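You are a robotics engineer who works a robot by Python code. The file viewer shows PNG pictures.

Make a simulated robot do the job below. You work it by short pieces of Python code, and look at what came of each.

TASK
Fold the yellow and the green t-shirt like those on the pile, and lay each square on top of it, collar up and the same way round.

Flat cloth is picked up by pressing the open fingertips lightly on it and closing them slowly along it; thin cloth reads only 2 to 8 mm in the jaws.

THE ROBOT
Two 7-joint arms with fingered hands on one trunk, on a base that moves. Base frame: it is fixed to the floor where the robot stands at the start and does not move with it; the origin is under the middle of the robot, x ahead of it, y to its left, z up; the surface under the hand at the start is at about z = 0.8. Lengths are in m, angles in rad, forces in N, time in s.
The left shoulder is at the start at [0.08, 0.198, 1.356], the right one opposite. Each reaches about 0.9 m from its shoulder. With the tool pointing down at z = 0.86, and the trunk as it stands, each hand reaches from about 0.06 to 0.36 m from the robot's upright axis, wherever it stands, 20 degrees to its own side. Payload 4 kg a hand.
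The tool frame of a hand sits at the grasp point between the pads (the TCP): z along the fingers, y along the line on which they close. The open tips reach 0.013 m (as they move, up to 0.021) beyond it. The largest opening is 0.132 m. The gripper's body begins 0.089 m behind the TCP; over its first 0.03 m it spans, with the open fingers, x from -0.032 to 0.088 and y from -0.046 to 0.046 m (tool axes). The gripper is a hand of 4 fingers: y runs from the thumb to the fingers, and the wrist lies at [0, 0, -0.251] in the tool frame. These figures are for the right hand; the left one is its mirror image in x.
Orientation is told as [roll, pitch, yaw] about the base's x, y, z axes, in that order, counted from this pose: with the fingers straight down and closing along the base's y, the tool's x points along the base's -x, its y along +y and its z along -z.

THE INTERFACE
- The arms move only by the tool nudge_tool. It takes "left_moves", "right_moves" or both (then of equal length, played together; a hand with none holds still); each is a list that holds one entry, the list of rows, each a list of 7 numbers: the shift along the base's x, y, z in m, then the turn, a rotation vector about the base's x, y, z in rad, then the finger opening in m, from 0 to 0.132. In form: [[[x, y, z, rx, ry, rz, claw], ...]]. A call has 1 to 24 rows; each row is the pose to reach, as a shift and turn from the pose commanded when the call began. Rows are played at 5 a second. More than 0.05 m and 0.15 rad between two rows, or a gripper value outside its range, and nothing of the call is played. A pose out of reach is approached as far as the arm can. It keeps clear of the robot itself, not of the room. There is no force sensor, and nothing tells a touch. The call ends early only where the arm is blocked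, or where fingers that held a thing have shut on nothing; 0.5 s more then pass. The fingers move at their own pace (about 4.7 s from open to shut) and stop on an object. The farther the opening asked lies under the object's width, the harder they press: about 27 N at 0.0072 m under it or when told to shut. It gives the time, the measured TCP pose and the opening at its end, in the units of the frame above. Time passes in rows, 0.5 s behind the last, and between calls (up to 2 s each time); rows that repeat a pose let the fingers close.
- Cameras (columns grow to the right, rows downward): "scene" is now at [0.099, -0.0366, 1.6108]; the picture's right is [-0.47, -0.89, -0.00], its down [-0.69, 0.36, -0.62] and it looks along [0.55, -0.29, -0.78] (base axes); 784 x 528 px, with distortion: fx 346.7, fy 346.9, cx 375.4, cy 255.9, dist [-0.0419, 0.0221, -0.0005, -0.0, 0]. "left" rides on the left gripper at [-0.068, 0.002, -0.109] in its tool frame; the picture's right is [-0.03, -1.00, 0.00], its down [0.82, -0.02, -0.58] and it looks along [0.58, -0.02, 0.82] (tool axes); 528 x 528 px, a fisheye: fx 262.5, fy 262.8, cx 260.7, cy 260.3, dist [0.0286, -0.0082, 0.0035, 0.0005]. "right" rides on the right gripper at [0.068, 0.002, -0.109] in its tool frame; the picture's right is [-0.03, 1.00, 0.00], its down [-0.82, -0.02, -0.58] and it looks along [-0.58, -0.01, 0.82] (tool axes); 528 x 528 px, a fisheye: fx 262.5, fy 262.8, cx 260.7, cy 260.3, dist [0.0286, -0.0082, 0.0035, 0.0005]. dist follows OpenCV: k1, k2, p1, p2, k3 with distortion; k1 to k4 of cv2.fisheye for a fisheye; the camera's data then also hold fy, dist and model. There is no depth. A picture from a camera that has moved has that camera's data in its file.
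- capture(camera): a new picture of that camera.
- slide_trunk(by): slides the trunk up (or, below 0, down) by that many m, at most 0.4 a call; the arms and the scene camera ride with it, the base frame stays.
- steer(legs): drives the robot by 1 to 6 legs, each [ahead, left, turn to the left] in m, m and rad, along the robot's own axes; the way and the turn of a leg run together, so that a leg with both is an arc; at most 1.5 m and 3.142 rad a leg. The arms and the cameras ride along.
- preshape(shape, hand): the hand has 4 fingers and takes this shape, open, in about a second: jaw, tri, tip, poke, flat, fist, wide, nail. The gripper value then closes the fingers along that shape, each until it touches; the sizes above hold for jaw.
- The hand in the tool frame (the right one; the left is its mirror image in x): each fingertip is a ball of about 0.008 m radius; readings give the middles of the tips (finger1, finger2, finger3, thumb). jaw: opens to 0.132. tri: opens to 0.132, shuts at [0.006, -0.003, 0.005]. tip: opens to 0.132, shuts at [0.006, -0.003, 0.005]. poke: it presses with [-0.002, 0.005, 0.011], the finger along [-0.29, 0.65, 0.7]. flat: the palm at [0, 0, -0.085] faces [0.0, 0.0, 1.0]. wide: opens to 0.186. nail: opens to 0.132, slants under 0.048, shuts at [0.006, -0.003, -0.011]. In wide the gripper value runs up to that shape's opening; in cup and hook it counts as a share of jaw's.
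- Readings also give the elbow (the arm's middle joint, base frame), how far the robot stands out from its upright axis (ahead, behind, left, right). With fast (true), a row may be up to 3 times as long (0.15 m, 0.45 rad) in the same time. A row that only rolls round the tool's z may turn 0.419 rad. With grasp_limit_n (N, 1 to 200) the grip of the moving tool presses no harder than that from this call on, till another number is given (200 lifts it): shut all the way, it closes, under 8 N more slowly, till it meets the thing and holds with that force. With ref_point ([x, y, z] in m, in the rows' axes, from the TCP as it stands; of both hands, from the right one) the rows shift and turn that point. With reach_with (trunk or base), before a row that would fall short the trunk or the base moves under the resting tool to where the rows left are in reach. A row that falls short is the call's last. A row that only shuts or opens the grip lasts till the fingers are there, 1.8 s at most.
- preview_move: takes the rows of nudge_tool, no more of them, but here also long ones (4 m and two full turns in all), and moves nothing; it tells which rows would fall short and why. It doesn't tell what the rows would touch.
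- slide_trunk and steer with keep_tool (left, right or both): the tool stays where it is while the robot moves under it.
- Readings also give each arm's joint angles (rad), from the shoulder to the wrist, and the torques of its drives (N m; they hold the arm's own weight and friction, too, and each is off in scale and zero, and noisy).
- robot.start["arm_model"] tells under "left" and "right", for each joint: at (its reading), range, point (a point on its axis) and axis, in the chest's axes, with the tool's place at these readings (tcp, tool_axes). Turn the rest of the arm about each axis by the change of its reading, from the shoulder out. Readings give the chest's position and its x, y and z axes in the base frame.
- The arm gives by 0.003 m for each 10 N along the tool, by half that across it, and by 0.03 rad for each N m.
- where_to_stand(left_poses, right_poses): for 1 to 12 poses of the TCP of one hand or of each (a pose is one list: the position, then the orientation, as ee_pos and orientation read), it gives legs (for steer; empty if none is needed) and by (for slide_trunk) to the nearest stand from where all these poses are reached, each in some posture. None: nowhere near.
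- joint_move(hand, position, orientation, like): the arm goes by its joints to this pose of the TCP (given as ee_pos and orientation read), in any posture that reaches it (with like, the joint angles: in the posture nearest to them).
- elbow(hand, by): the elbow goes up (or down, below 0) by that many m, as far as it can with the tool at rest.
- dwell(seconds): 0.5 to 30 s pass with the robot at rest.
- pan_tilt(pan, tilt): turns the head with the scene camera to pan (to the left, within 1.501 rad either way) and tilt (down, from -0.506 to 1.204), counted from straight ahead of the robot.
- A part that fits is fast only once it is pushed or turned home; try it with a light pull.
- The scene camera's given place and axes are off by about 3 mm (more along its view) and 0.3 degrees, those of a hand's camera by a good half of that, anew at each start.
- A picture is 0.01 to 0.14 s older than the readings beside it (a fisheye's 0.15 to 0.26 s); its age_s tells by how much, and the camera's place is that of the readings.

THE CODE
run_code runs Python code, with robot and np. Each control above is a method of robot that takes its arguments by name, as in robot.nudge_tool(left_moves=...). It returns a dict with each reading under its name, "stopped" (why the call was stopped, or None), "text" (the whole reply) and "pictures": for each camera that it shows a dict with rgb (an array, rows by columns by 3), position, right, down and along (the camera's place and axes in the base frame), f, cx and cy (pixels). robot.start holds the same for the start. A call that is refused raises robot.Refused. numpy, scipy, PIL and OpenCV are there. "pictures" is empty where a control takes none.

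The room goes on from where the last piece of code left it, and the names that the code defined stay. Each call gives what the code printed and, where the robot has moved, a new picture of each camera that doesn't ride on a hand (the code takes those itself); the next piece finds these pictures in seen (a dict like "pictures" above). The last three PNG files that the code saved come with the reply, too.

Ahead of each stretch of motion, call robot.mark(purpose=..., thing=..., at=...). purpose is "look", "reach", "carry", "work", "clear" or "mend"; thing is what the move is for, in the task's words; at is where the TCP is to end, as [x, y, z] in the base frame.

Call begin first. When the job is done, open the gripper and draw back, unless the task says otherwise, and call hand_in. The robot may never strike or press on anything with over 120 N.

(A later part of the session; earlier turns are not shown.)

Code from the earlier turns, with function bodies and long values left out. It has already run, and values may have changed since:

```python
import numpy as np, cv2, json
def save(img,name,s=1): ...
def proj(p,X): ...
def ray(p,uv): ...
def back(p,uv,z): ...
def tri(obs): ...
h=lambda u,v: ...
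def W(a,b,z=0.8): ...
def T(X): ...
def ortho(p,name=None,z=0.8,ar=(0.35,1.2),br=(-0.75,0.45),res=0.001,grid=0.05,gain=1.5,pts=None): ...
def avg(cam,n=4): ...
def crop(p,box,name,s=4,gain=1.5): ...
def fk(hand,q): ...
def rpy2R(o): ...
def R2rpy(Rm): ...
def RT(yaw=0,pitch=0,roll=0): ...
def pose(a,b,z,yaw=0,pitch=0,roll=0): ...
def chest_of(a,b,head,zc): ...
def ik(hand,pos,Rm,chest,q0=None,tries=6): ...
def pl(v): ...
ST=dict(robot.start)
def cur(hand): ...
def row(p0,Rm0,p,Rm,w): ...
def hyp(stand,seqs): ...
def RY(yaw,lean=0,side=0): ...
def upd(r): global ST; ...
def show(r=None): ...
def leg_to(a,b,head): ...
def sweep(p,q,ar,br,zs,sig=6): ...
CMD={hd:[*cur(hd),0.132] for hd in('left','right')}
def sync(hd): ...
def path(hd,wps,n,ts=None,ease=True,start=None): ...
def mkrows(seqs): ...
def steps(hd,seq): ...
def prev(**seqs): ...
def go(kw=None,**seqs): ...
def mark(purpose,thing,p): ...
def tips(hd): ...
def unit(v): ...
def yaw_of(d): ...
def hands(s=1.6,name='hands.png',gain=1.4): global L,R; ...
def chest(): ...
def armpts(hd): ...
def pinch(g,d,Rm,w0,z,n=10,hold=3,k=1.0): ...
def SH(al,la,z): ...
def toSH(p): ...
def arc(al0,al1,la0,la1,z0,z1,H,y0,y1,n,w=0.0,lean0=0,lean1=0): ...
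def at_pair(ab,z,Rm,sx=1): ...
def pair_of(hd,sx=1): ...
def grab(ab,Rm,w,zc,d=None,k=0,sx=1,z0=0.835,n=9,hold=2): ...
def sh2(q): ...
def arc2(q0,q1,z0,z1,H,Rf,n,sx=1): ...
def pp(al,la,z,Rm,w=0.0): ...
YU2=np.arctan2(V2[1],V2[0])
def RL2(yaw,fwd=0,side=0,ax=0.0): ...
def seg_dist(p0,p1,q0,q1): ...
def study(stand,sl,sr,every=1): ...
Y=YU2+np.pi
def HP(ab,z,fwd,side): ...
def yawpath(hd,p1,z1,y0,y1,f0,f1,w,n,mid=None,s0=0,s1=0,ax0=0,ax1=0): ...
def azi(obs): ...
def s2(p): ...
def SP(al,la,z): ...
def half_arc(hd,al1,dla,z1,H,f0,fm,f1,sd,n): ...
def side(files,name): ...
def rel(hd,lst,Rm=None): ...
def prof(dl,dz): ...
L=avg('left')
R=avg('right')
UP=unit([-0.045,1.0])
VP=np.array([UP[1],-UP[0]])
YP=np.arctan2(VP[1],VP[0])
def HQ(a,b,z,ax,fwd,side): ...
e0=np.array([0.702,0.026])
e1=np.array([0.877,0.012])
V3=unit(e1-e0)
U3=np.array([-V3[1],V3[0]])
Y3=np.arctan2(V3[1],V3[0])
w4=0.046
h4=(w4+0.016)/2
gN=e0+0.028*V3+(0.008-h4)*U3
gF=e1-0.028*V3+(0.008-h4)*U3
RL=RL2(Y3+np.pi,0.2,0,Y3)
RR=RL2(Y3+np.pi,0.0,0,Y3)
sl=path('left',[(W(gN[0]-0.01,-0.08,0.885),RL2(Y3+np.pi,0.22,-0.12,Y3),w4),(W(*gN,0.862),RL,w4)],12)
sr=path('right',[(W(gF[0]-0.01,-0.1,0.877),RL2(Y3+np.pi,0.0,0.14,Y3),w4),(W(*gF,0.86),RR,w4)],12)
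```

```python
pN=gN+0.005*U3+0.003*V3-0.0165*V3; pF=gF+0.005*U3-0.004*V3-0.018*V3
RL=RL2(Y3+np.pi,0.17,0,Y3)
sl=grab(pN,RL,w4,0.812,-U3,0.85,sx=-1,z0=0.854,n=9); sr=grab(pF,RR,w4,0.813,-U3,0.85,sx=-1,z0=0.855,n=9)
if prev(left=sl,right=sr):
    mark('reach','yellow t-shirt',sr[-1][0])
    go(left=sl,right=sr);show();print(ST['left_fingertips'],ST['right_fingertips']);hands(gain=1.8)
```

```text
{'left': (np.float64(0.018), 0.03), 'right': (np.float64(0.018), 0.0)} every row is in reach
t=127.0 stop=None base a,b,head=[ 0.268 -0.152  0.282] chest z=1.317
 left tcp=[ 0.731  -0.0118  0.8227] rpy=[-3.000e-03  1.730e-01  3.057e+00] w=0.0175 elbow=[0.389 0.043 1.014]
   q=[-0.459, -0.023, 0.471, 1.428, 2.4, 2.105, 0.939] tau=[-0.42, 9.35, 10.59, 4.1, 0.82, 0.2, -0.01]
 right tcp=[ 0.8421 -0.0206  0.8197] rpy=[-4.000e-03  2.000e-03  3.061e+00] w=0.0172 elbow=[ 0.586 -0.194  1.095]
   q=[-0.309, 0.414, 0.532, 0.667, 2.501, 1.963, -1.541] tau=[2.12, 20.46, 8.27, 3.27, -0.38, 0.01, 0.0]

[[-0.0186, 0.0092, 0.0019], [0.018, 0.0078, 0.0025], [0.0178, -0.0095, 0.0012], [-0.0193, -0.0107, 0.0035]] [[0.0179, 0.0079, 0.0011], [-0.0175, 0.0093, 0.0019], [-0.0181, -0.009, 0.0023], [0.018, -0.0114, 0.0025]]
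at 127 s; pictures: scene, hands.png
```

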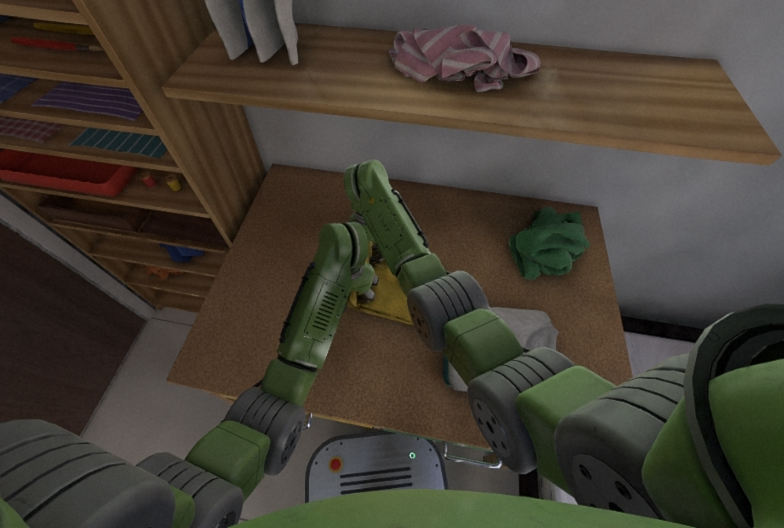

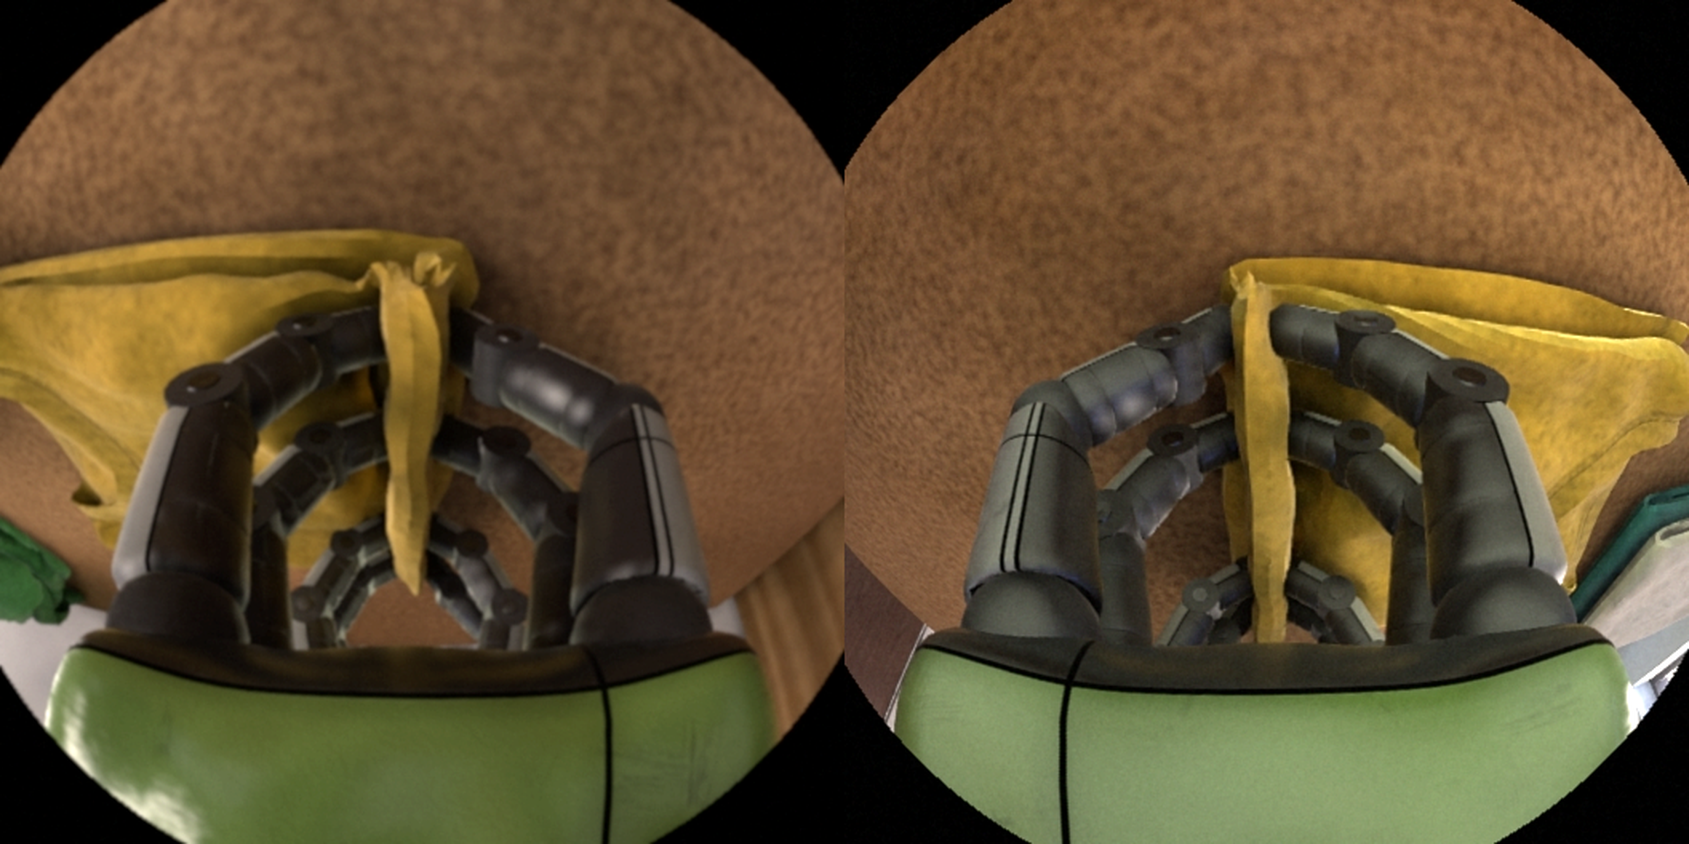

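```python
def two(c,z,ax,gap,fl,sl_,fr,sr_):
    v=np.array([np.cos(ax),np.sin(ax)]);c=np.array(c)
    return HQ(*(c-v*gap/2),z,ax,fl,sl_),HQ(*(c+v*gap/2),z,ax,fr,sr_)
def path2(wps,n,ts=None,ease=True):
    ts=ts or list(range(1,len(wps)+1))
    return path('left',[w[0] for w in wps],n,ts,ease),path('right',[w[1] for w in wps],n,ts,ease)
G=np.linalg.norm((CMD['left'][0]-CMD['right'][0])[:2]);print(G,T(CMD['left'][0]),T(CMD['right'][0]))
sl,sr=path2([two((0.772,-0.035),0.875,Y3,G,0.27,-0.06,0.15,0.06),two((0.742,-0.07),0.94,Y3+0.04,G,0.38,-0.15,0.28,0.15),two((0.715,-0.10),1.0,0.0,G,0.42,-0.25,0.33,0.25)],16)
for p,Rm,w in sr[::3]: print(np.round(T(p-Rm[:,2]*0.251),3),end=' ')
if prev(left=sl,right=sr):
    mark('carry','yellow t-shirt',sr[-1][0]+[0,0,0.085])
    if go(left=sl,right=sr):
        r=upd(robot.slide_trunk(by=0.088))
        for hd in CMD: sync(hd)
    show();hands(gain=1.6)
```

```text
0.11216449279674517 [ 0.73036798 -0.01308669  0.81997321] [ 0.84217526 -0.02203127  0.818     ]
[ 0.837 -0.025  1.075] [ 0.812 -0.038  1.101] [ 0.774 -0.064  1.137] [ 0.729 -0.105  1.177] [ 0.705 -0.139  1.21 ] [ 0.691 -0.161  1.23 ] {'left': (np.float64(0.021), 0.035), 'right': (np.float64(0.02), 0.039)} every row is in reach
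t=132.8 stop=None base a,b,head=[ 0.268 -0.152  0.282] chest z=1.404
 left tcp=[ 0.6593 -0.1012  1.0876] rpy=[0.265 0.415 3.195] w=0.0148 elbow=[0.337 0.043 1.112]
   q=[-0.644, -0.349, 0.815, 1.92, 2.286, 2.445, 1.037] tau=[0.64, 7.74, 12.67, 5.38, 0.28, 0.04, -0.02]
 right tcp=[ 0.7707 -0.1014  1.0877] rpy=[-0.26   0.323  3.099] w=0.0144 elbow=[ 0.458 -0.287  1.159]
   q=[-0.213, -0.468, 1.239, 1.464, 2.361, 2.307, -1.892] tau=[0.98, 12.06, 9.21, 4.48, -0.26, -0.51, -0.01]
at 134 s; pictures: scene, hands.png
```

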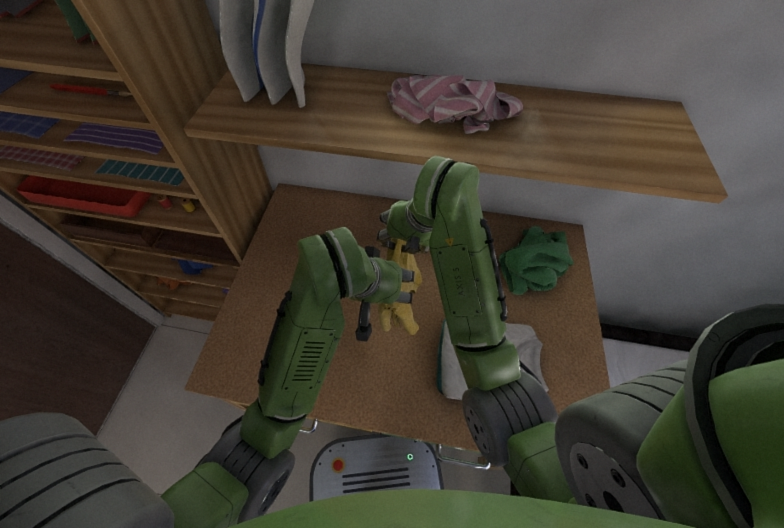

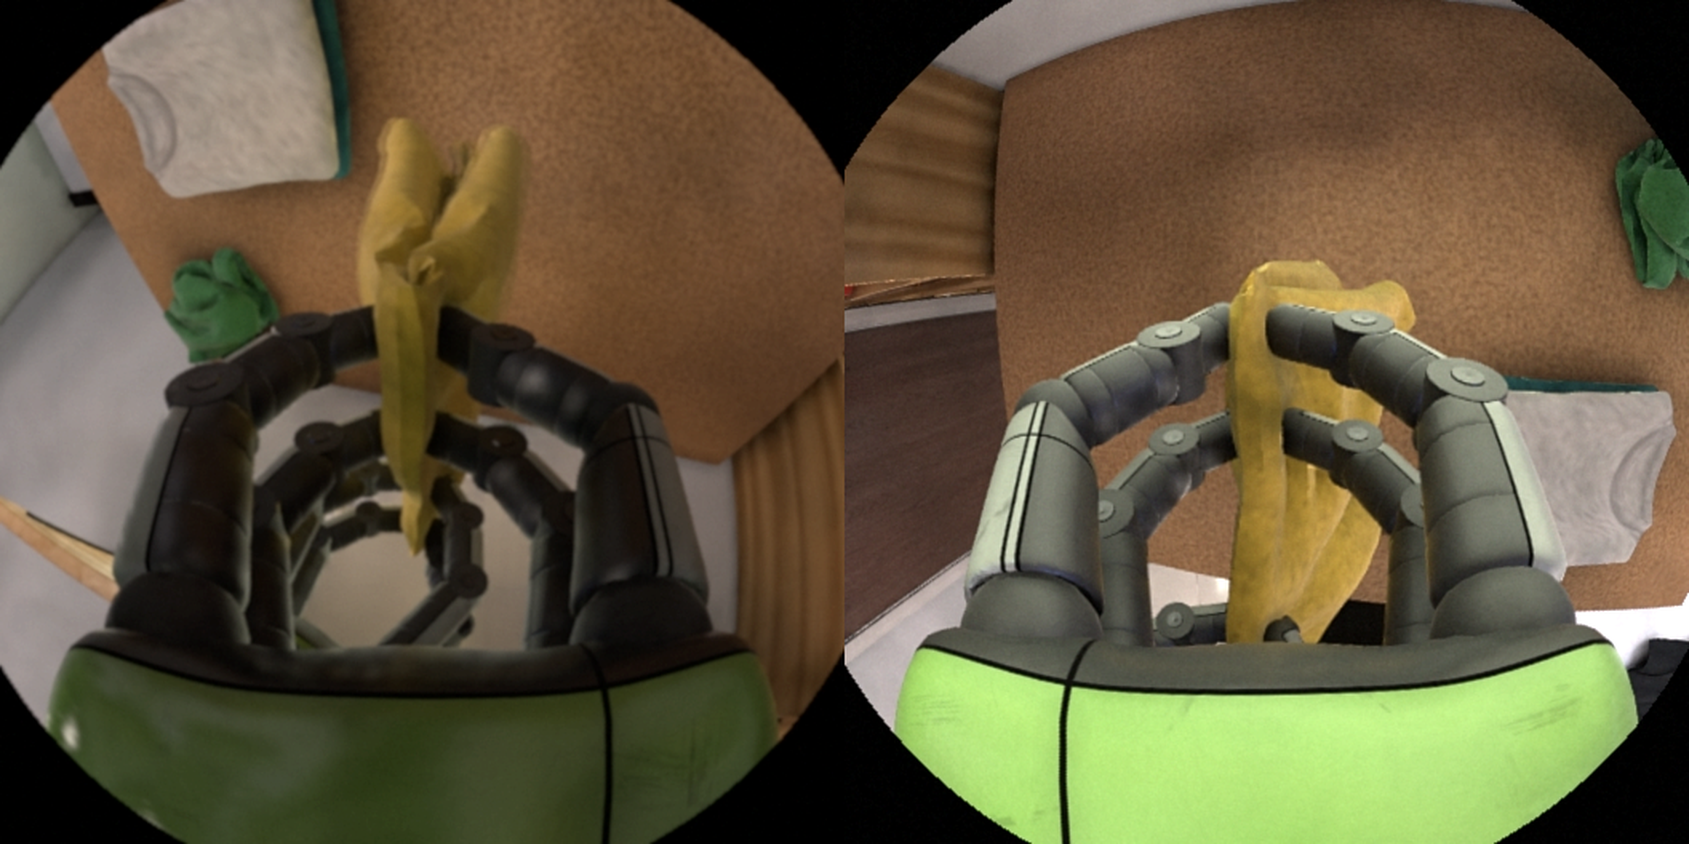

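```python
S=avg('scene');L=avg('left');R=avg('right')
crop(S,(340,200,470,360),'c1.png',6,1.9);crop(L,(190,50,370,240),'c2.png',5,1.7);crop(R,(210,140,380,410),'c3.png',4,1.5)
print(T(tri([(S,(416,333)),(L,(400/1.6,118/1.6))])[0]),T(tri([(S,(385,331)),(L,(500/1.6,126/1.6))])[0]))
```

```text
[ 0.66163728 -0.17221345  0.86530225] [ 0.65247343 -0.10027924  0.87897599]
at 134 s; pictures: c1.png, c2.png, c3.png
```

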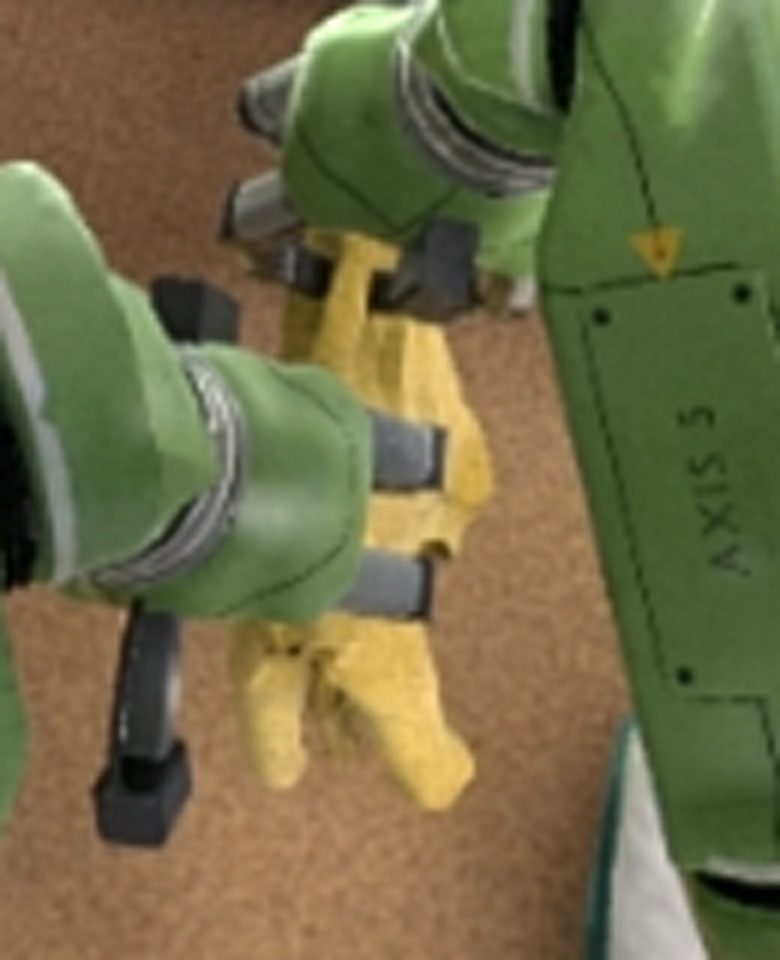

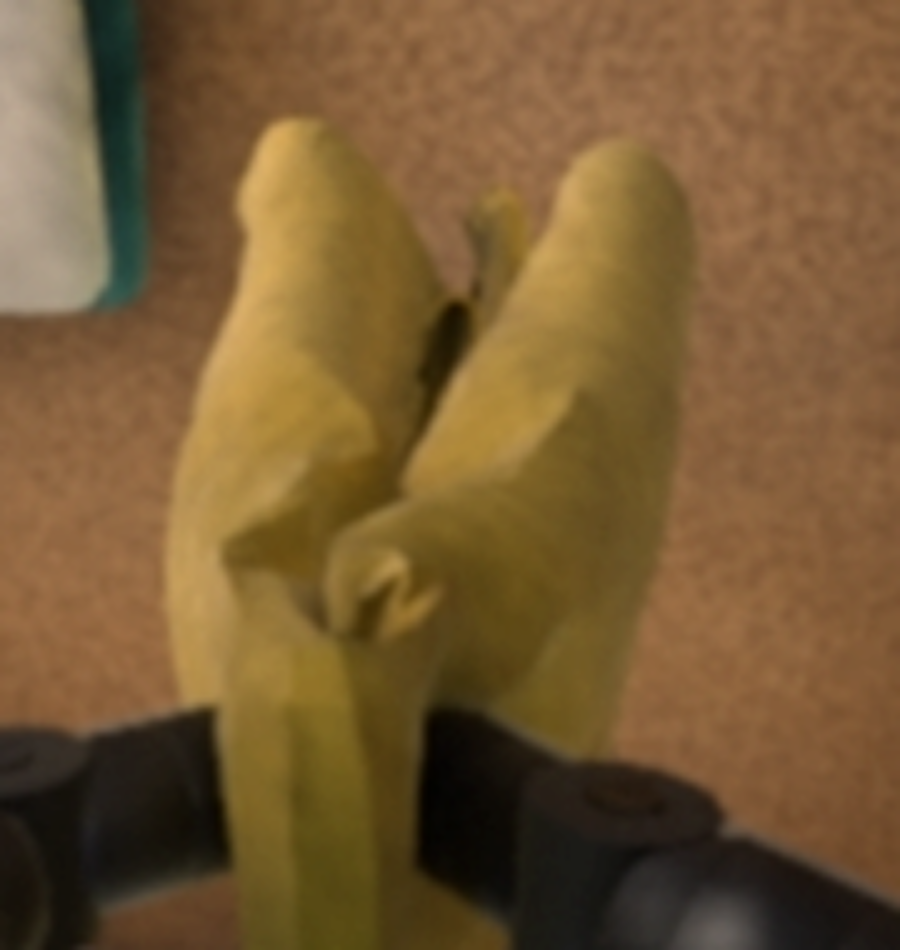

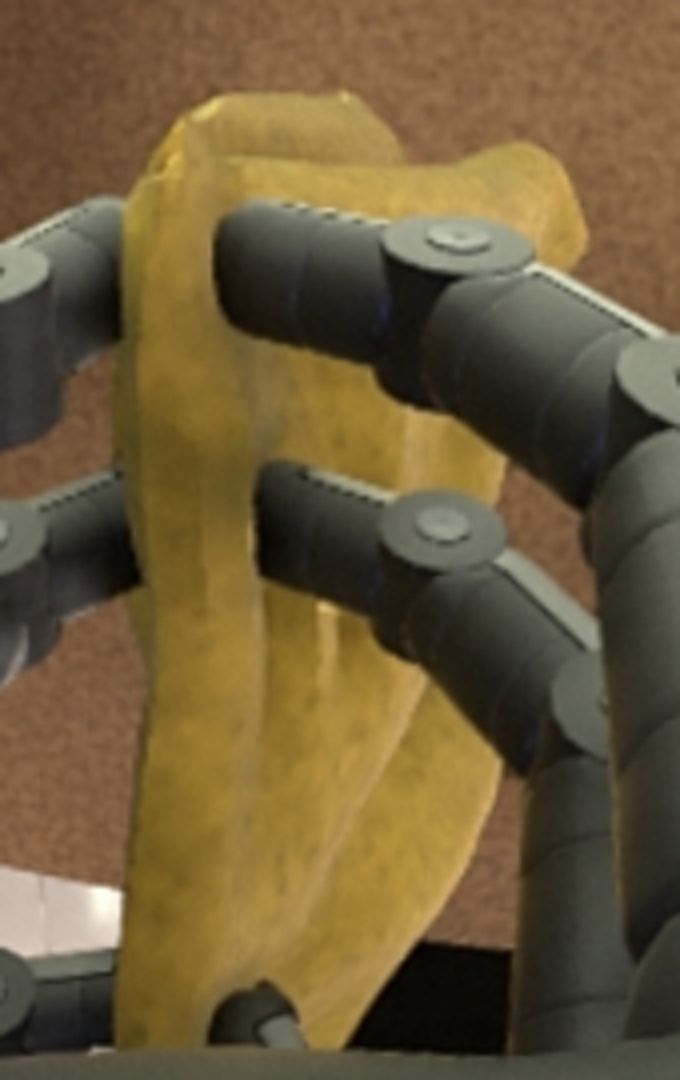

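```python
mark('carry','yellow t-shirt',W(0.70,-0.45,1.09))
r=upd(robot.steer(legs=[leg_to(0.16,-0.33,0.05)]));show()
for hd in CMD: sync(hd)
for fl,fr in[(0.2,0.15),(0.28,0.22),(0.35,0.3)]:
    sl,sr=path2([two((0.64,-0.445),1.092,YP,G,fl,-0.42,fr,0.22)],10)
    if prev(left=sl,right=sr): print(fl,fr);break
```

```text
t=137.5 stop=stopped in leg 1: the robot was blocked; the commanded pose is now the measured one base a,b,head=[ 0.164 -0.315  0.067] chest z=1.404
 left tcp=[ 0.5597 -0.35    1.0873] rpy=[0.265 0.417 2.986] w=0.0144 elbow=[ 0.275 -0.139  1.112]
   q=[-0.644, -0.344, 0.812, 1.918, 2.288, 2.44, 1.042] tau=[1.03, 8.23, 11.97, 5.02, 0.36, -0.26, -0.1]
 right tcp=[ 0.6675 -0.3729  1.089 ] rpy=[-0.262  0.325  2.888] w=0.0143 elbow=[ 0.324 -0.487  1.159]
   q=[-0.213, -0.469, 1.241, 1.466, 2.36, 2.309, -1.894] tau=[1.51, 11.81, 8.9, 4.03, 0.19, -0.47, 0.0]

{'left': (np.float64(0.013), 0.042), 'right': (np.float64(0.01), 0.042)} every row is in reach
0.2 0.15
at 138 s; pictures: scene
```

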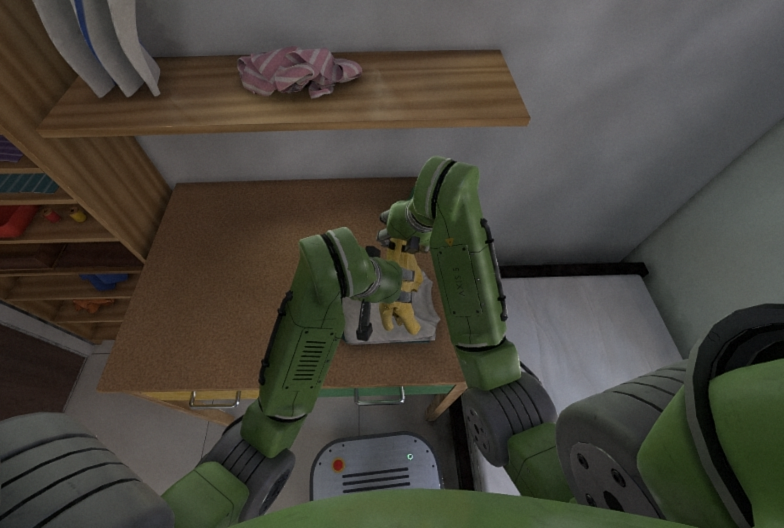

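```python
mark('carry','yellow t-shirt',sr[-1][0])
go(left=sl,right=sr);show();hands(gain=1.5)
S=avg('scene');crop(S,(330,220,500,370),'c1.png',6,1.7)
```

```text
t=141.6 stop=None base a,b,head=[ 0.164 -0.315  0.067] chest z=1.404
 left tcp=[ 0.5844 -0.4457  1.0913] rpy=[0.426 0.192 3.228] w=0.0143 elbow=[ 0.338 -0.195  1.129]
   q=[-0.737, 0.009, 0.675, 1.665, 2.379, 2.464, 1.429] tau=[-0.06, 11.27, 13.06, 5.09, 0.33, 0.1, 0.02]
 right tcp=[ 0.6965 -0.4403  1.092 ] rpy=[-0.223  0.147  3.166] w=0.0142 elbow=[ 0.38  -0.503  1.207]
   q=[0.045, -0.286, 1.438, 0.969, 2.344, 2.569, -2.517] tau=[0.02, 14.3, 10.17, 5.09, 0.38, 0.28, -0.04]
at 143 s; pictures: scene, hands.png, c1.png
```

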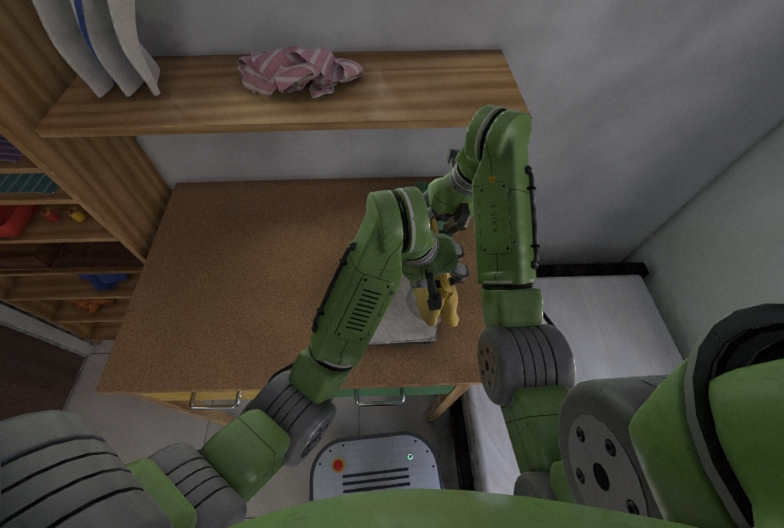

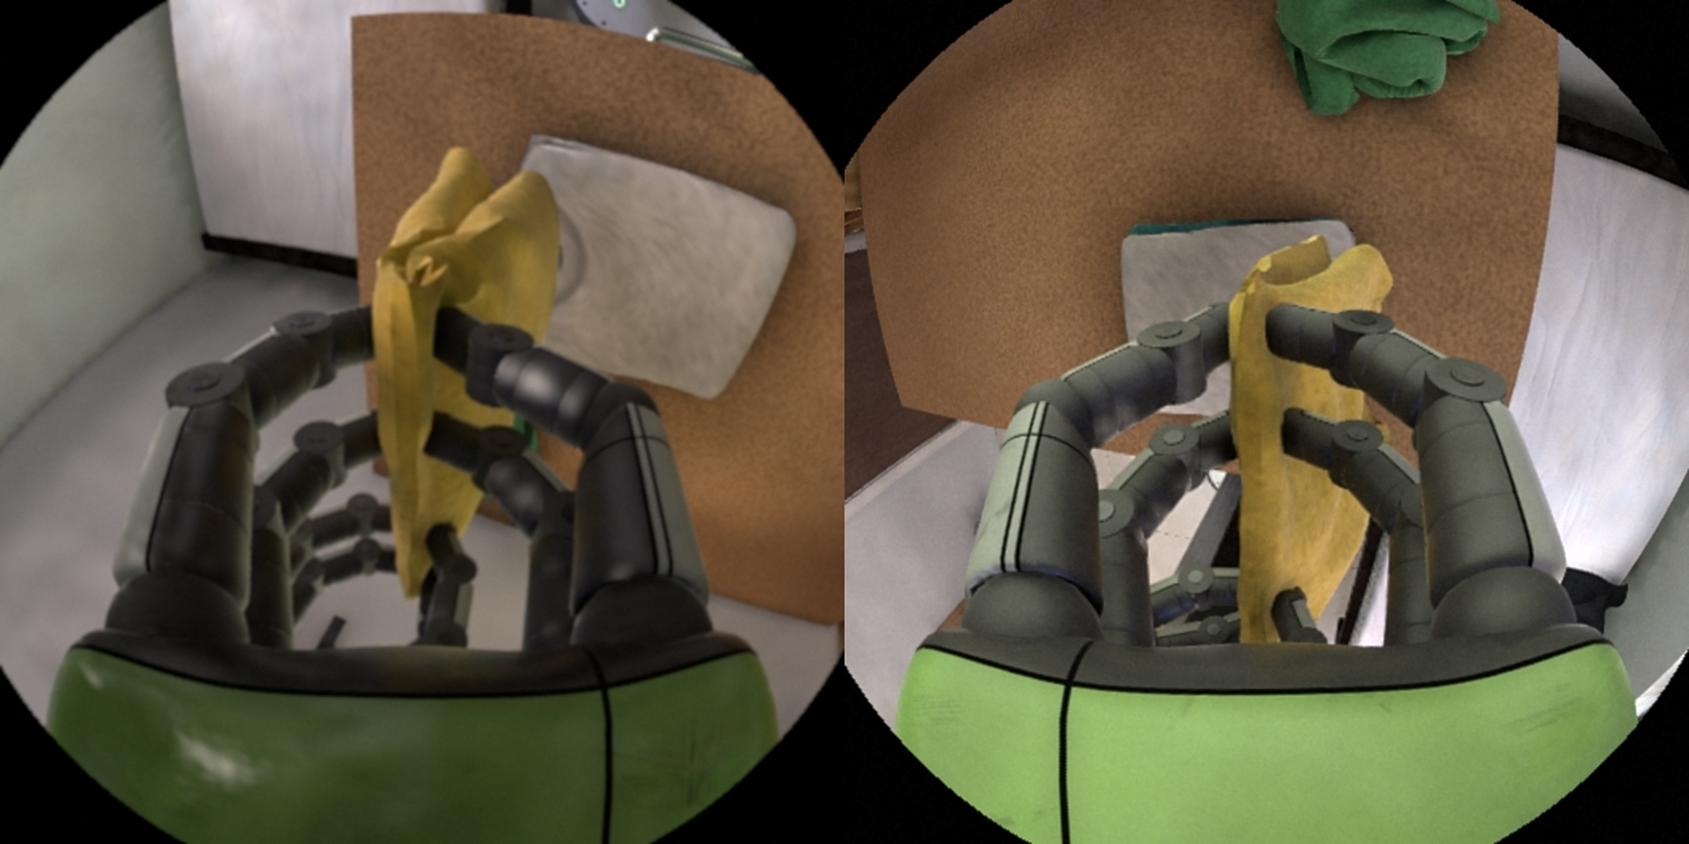

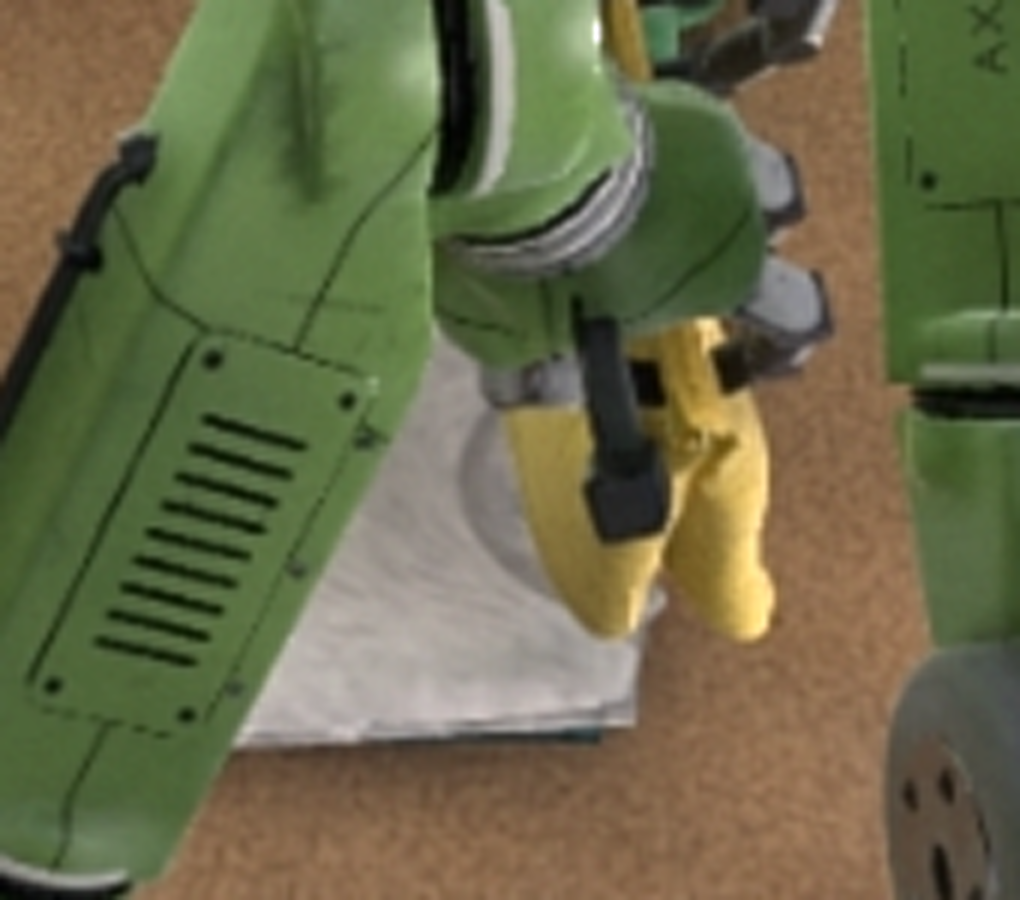

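```python
L=avg('left');R=avg('right')
print('collar near',*[np.round(T(x),3) if i==0 else x for i,x in enumerate(tri([(S,(330+745/6,220+642/6)),(L,(457/1.6,147/1.6))]))])
print('hem near',*[np.round(T(x),3) if i==0 else x for i,x in enumerate(tri([(S,(330+615/6,220+640/6)),(L,(530/1.6,171/1.6))]))])
for z in(0.865,0.88):
    print(z,'near',np.round(T(back(L,[(457/1.6,147/1.6),(530/1.6,171/1.6)],z)),3),'far',np.round(T(back(R,[((1368-844)/1.6,244/1.6),((1318-844)/1.6,236/1.6)],z)),3))
ortho(R,'o2.png',z=0.833,ar=(0.5,0.82),br=(-0.58,-0.2),res=0.0005,grid=0.02)
ortho(L,'o3.png',z=0.833,ar=(0.5,0.82),br=(-0.58,-0.2),res=0.0005,grid=0.02);side(['o2.png','o3.png'],'o4.png')
```

```text
collar near [ 0.548 -0.501  0.908] [array([0., 0.]), array([-0., -0.])]
hem near [ 0.563 -0.458  0.875] [array([-0.1,  0. ]), array([-0.3, -0.1])]
0.865 near [[ 0.557 -0.516  0.865]
 [ 0.565 -0.459  0.865]] far [[ 0.73  -0.473  0.865]
 [ 0.733 -0.433  0.865]]
0.88 near [[ 0.554 -0.511  0.88 ]
 [ 0.562 -0.457  0.88 ]] far [[ 0.731 -0.473  0.88 ]
 [ 0.734 -0.435  0.88 ]]
at 143 s; pictures: o4.png
```

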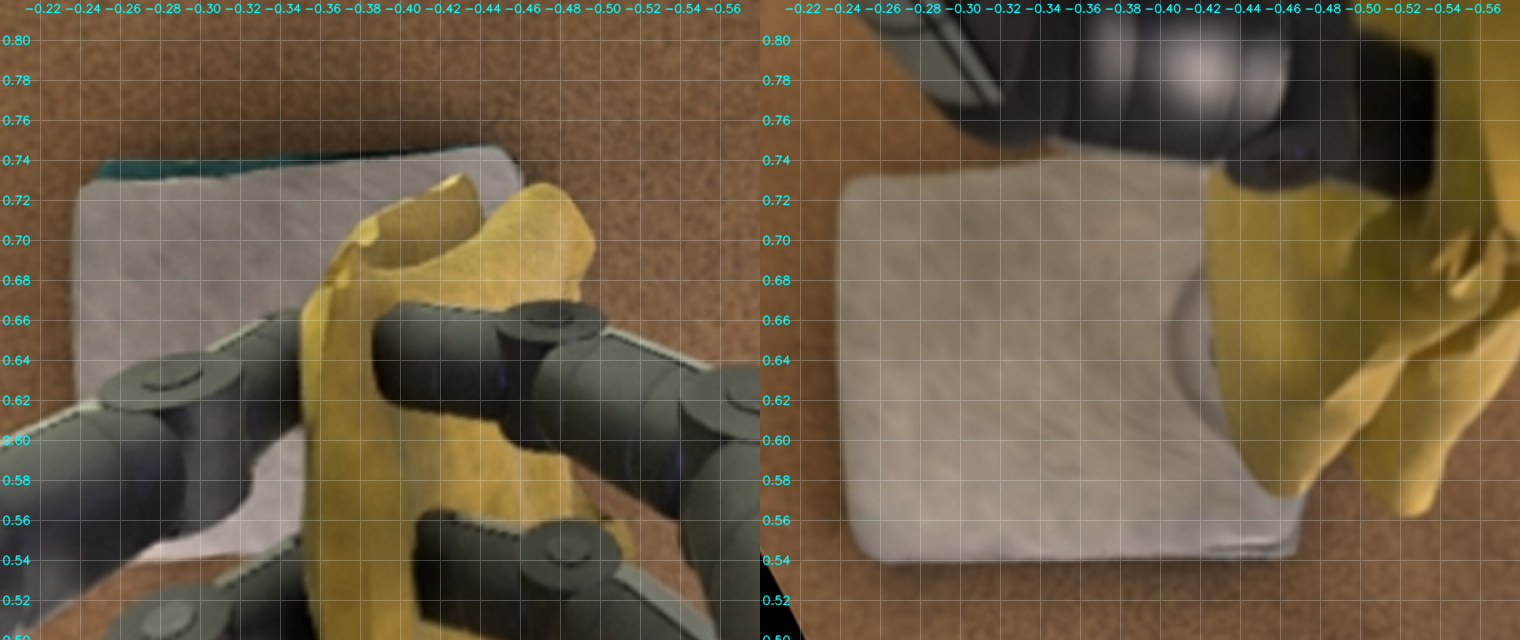

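```python
wps=[two((0.640,-0.457),1.068,YP,G,0.2,-0.42,0.12,0.22),two((0.640,-0.457),1.050,YP,G,0.2,-0.42,0.1,0.22)]
ts=[0.03,0.055]
pe=1.4;pr=np.array([-0.457,1.05])
for u in(0.15,0.3,0.5,0.7,0.85,1.0):
    x=u**(1/pe);y=(1-u)**(1/pe)
    q=np.array([-0.457+0.176*x,0.864+0.186*y]);ts.append(ts[-1]+np.linalg.norm(q-pr));pr=q
    wps.append(two((0.640+0.001*x,q[0]),q[1],YP,G,0.2,-0.42+0.3*u,0.1-0.14*u,0.22-0.1*u))
sl,sr=path2(wps,24,ts)
if prev(left=sl,right=sr):
    mark('carry','yellow t-shirt',sr[-1][0])
    go(left=sl,right=sr);show();hands(gain=1.5)
    ortho(R,'o2.png',z=0.845,ar=(0.5,0.82),br=(-0.58,-0.2),res=0.0005,grid=0.02)
    ortho(L,'o3.png',z=0.845,ar=(0.5,0.82),br=(-0.58,-0.2),res=0.0005,grid=0.02);side(['o2.png','o3.png'],'o4.png')
    S=avg('scene');ortho(S,'o1.png',z=0.845,ar=(0.5,0.82),br=(-0.58,-0.2),res=0.0005,grid=0.02)
```

```text
{'left': (np.float64(0.019), 0.023), 'right': (np.float64(0.019), 0.013)} every row is in reach
t=148.2 stop=None base a,b,head=[ 0.164 -0.315  0.067] chest z=1.404
 left tcp=[ 0.5848 -0.2808  0.8667] rpy=[0.127 0.199 3.199] w=0.0139 elbow=[ 0.256 -0.123  1.078]
   q=[-0.506, -0.194, 0.332, 1.662, 2.55, 1.899, 1.442] tau=[0.95, 6.58, 8.72, 3.74, -0.01, -0.09, 0.05]
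 right tcp=[ 0.6967 -0.2753  0.8652] rpy=[-0.12  -0.033  3.19 ] w=0.0142 elbow=[ 0.427 -0.431  1.153]
   q=[-0.353, 0.215, 0.611, 0.742, 2.663, 1.885, -1.798] tau=[0.99, 18.42, 8.4, 4.58, 0.47, 0.08, -0.02]
at 148 s; pictures: scene, hands.png, o4.png, o1.png
```

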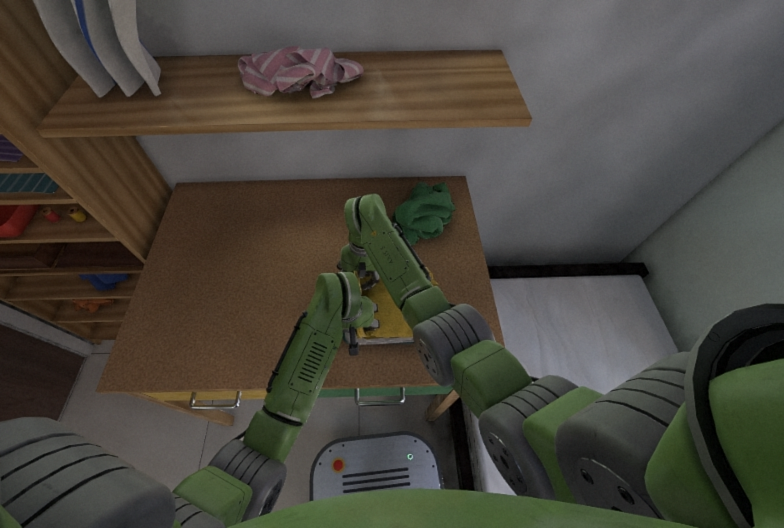

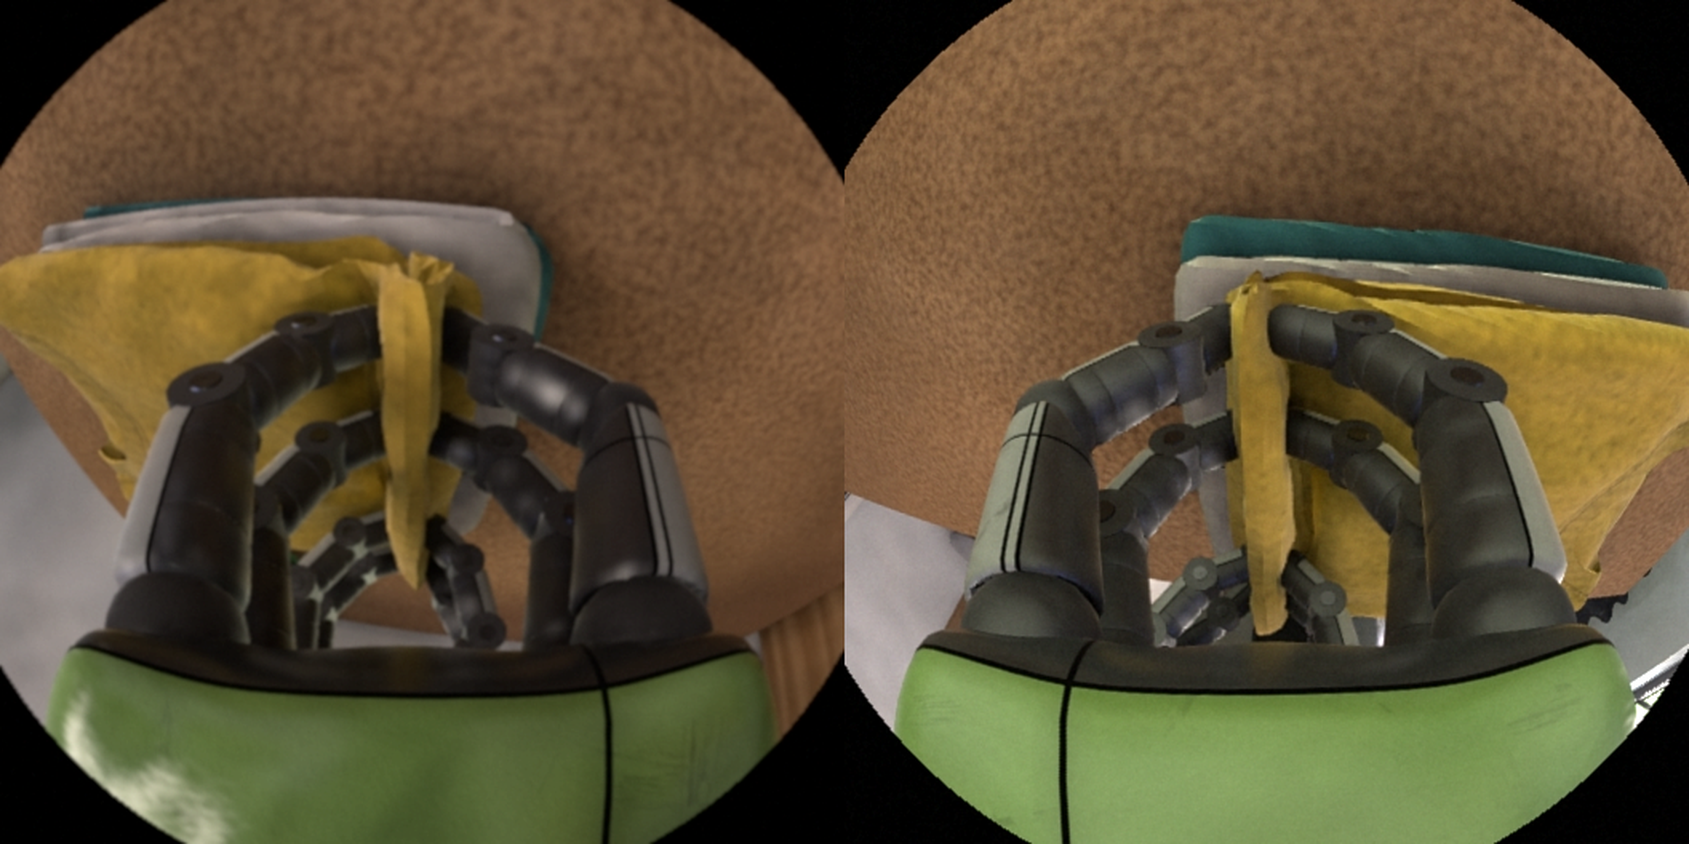

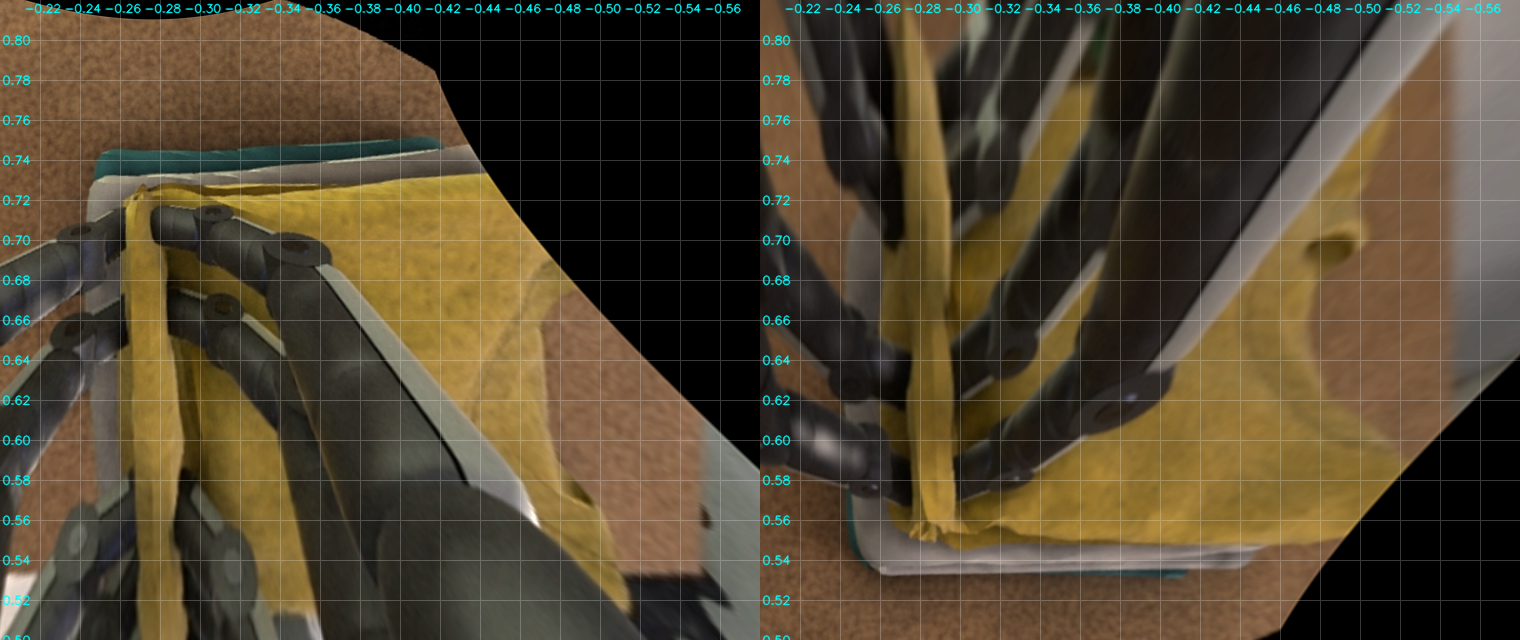

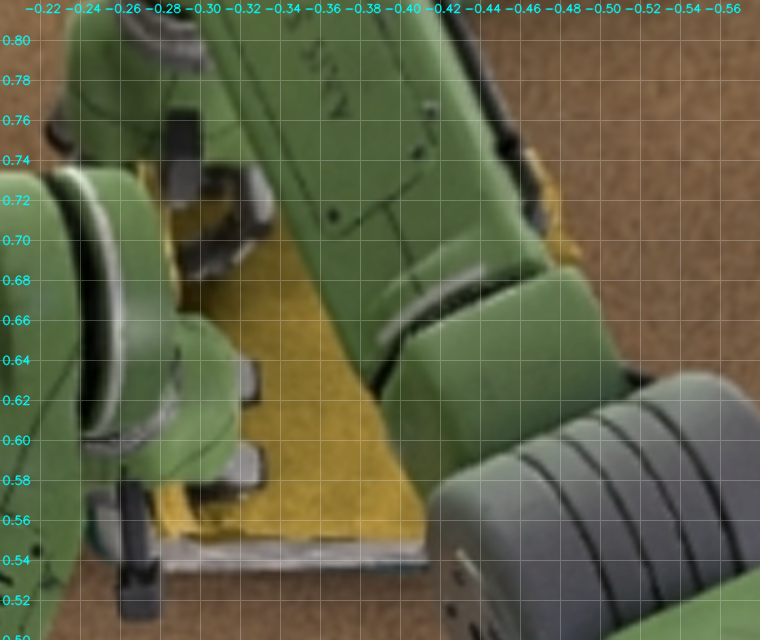

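```python
def relP(hd,lst):
    p=T(CMD[hd][0]);Rm=CMD[hd][1]
    return [(W(*(p[:2]+u*UP+v*VP),p[2]+z),Rm,w) for u,v,z,w in lst]
pf=[(0.002,0,0,0.018),(0.005,0,0,0.022),(0.008,0,0,0.027),(0.011,0,0.001,0.032),(0.014,0,0.002,0.037),(0.018,0,0.003,0.042),(0.022,0,0.004,0.046),(0.028,0,0.005,0.05),(0.035,0,0.008,0.05),(0.043,0,0.013,0.05),(0.052,0,0.021,0.05),(0.063,0,0.033,0.05),(0.076,0,0.046,0.05),(0.09,0,0.058,0.05),(0.10,0,0.066,0.05),(0.105,0,0.07,0.05)]
sl,sr=relP('left',pf),relP('right',pf)
if prev(left=sl,right=sr):
    mark('clear','yellow t-shirt',sr[-1][0])
    go(left=sl,right=sr);show();hands(gain=1.5)
    ortho(R,'o2.png',z=0.852,ar=(0.5,0.82),br=(-0.58,-0.2),res=0.0005,grid=0.02)
    ortho(L,'o3.png',z=0.852,ar=(0.5,0.82),br=(-0.58,-0.2),res=0.0005,grid=0.02);side(['o2.png','o3.png'],'o4.png')
    S=avg('scene');ortho(S,'o1.png',z=0.852,ar=(0.5,0.82),br=(-0.58,-0.2),res=0.0005,grid=0.02)
```

```text
{'left': (np.float64(0.018), 0.0), 'right': (np.float64(0.018), 0.0)} every row is in reach
t=152.6 stop=None base a,b,head=[ 0.164 -0.315  0.067] chest z=1.404
 left tcp=[ 0.58   -0.1766  0.9343] rpy=[0.126 0.197 3.199] w=0.0485 elbow=[ 0.236 -0.113  1.087]
   q=[-0.195, -0.354, 0.52, 1.831, 2.44, 2.222, 0.977] tau=[1.25, 6.59, 11.02, 5.58, 0.19, -0.16, -0.06]
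 right tcp=[ 0.6923 -0.1706  0.9337] rpy=[-0.12  -0.042  3.19 ] w=0.0486 elbow=[ 0.449 -0.375  1.193]
   q=[-0.532, 0.419, 0.599, 0.644, 2.606, 1.997, -1.663] tau=[0.52, 23.88, 9.62, 4.33, 0.31, 0.17, 0.09]
at 153 s; pictures: scene, hands.png, o4.png, o1.png
```

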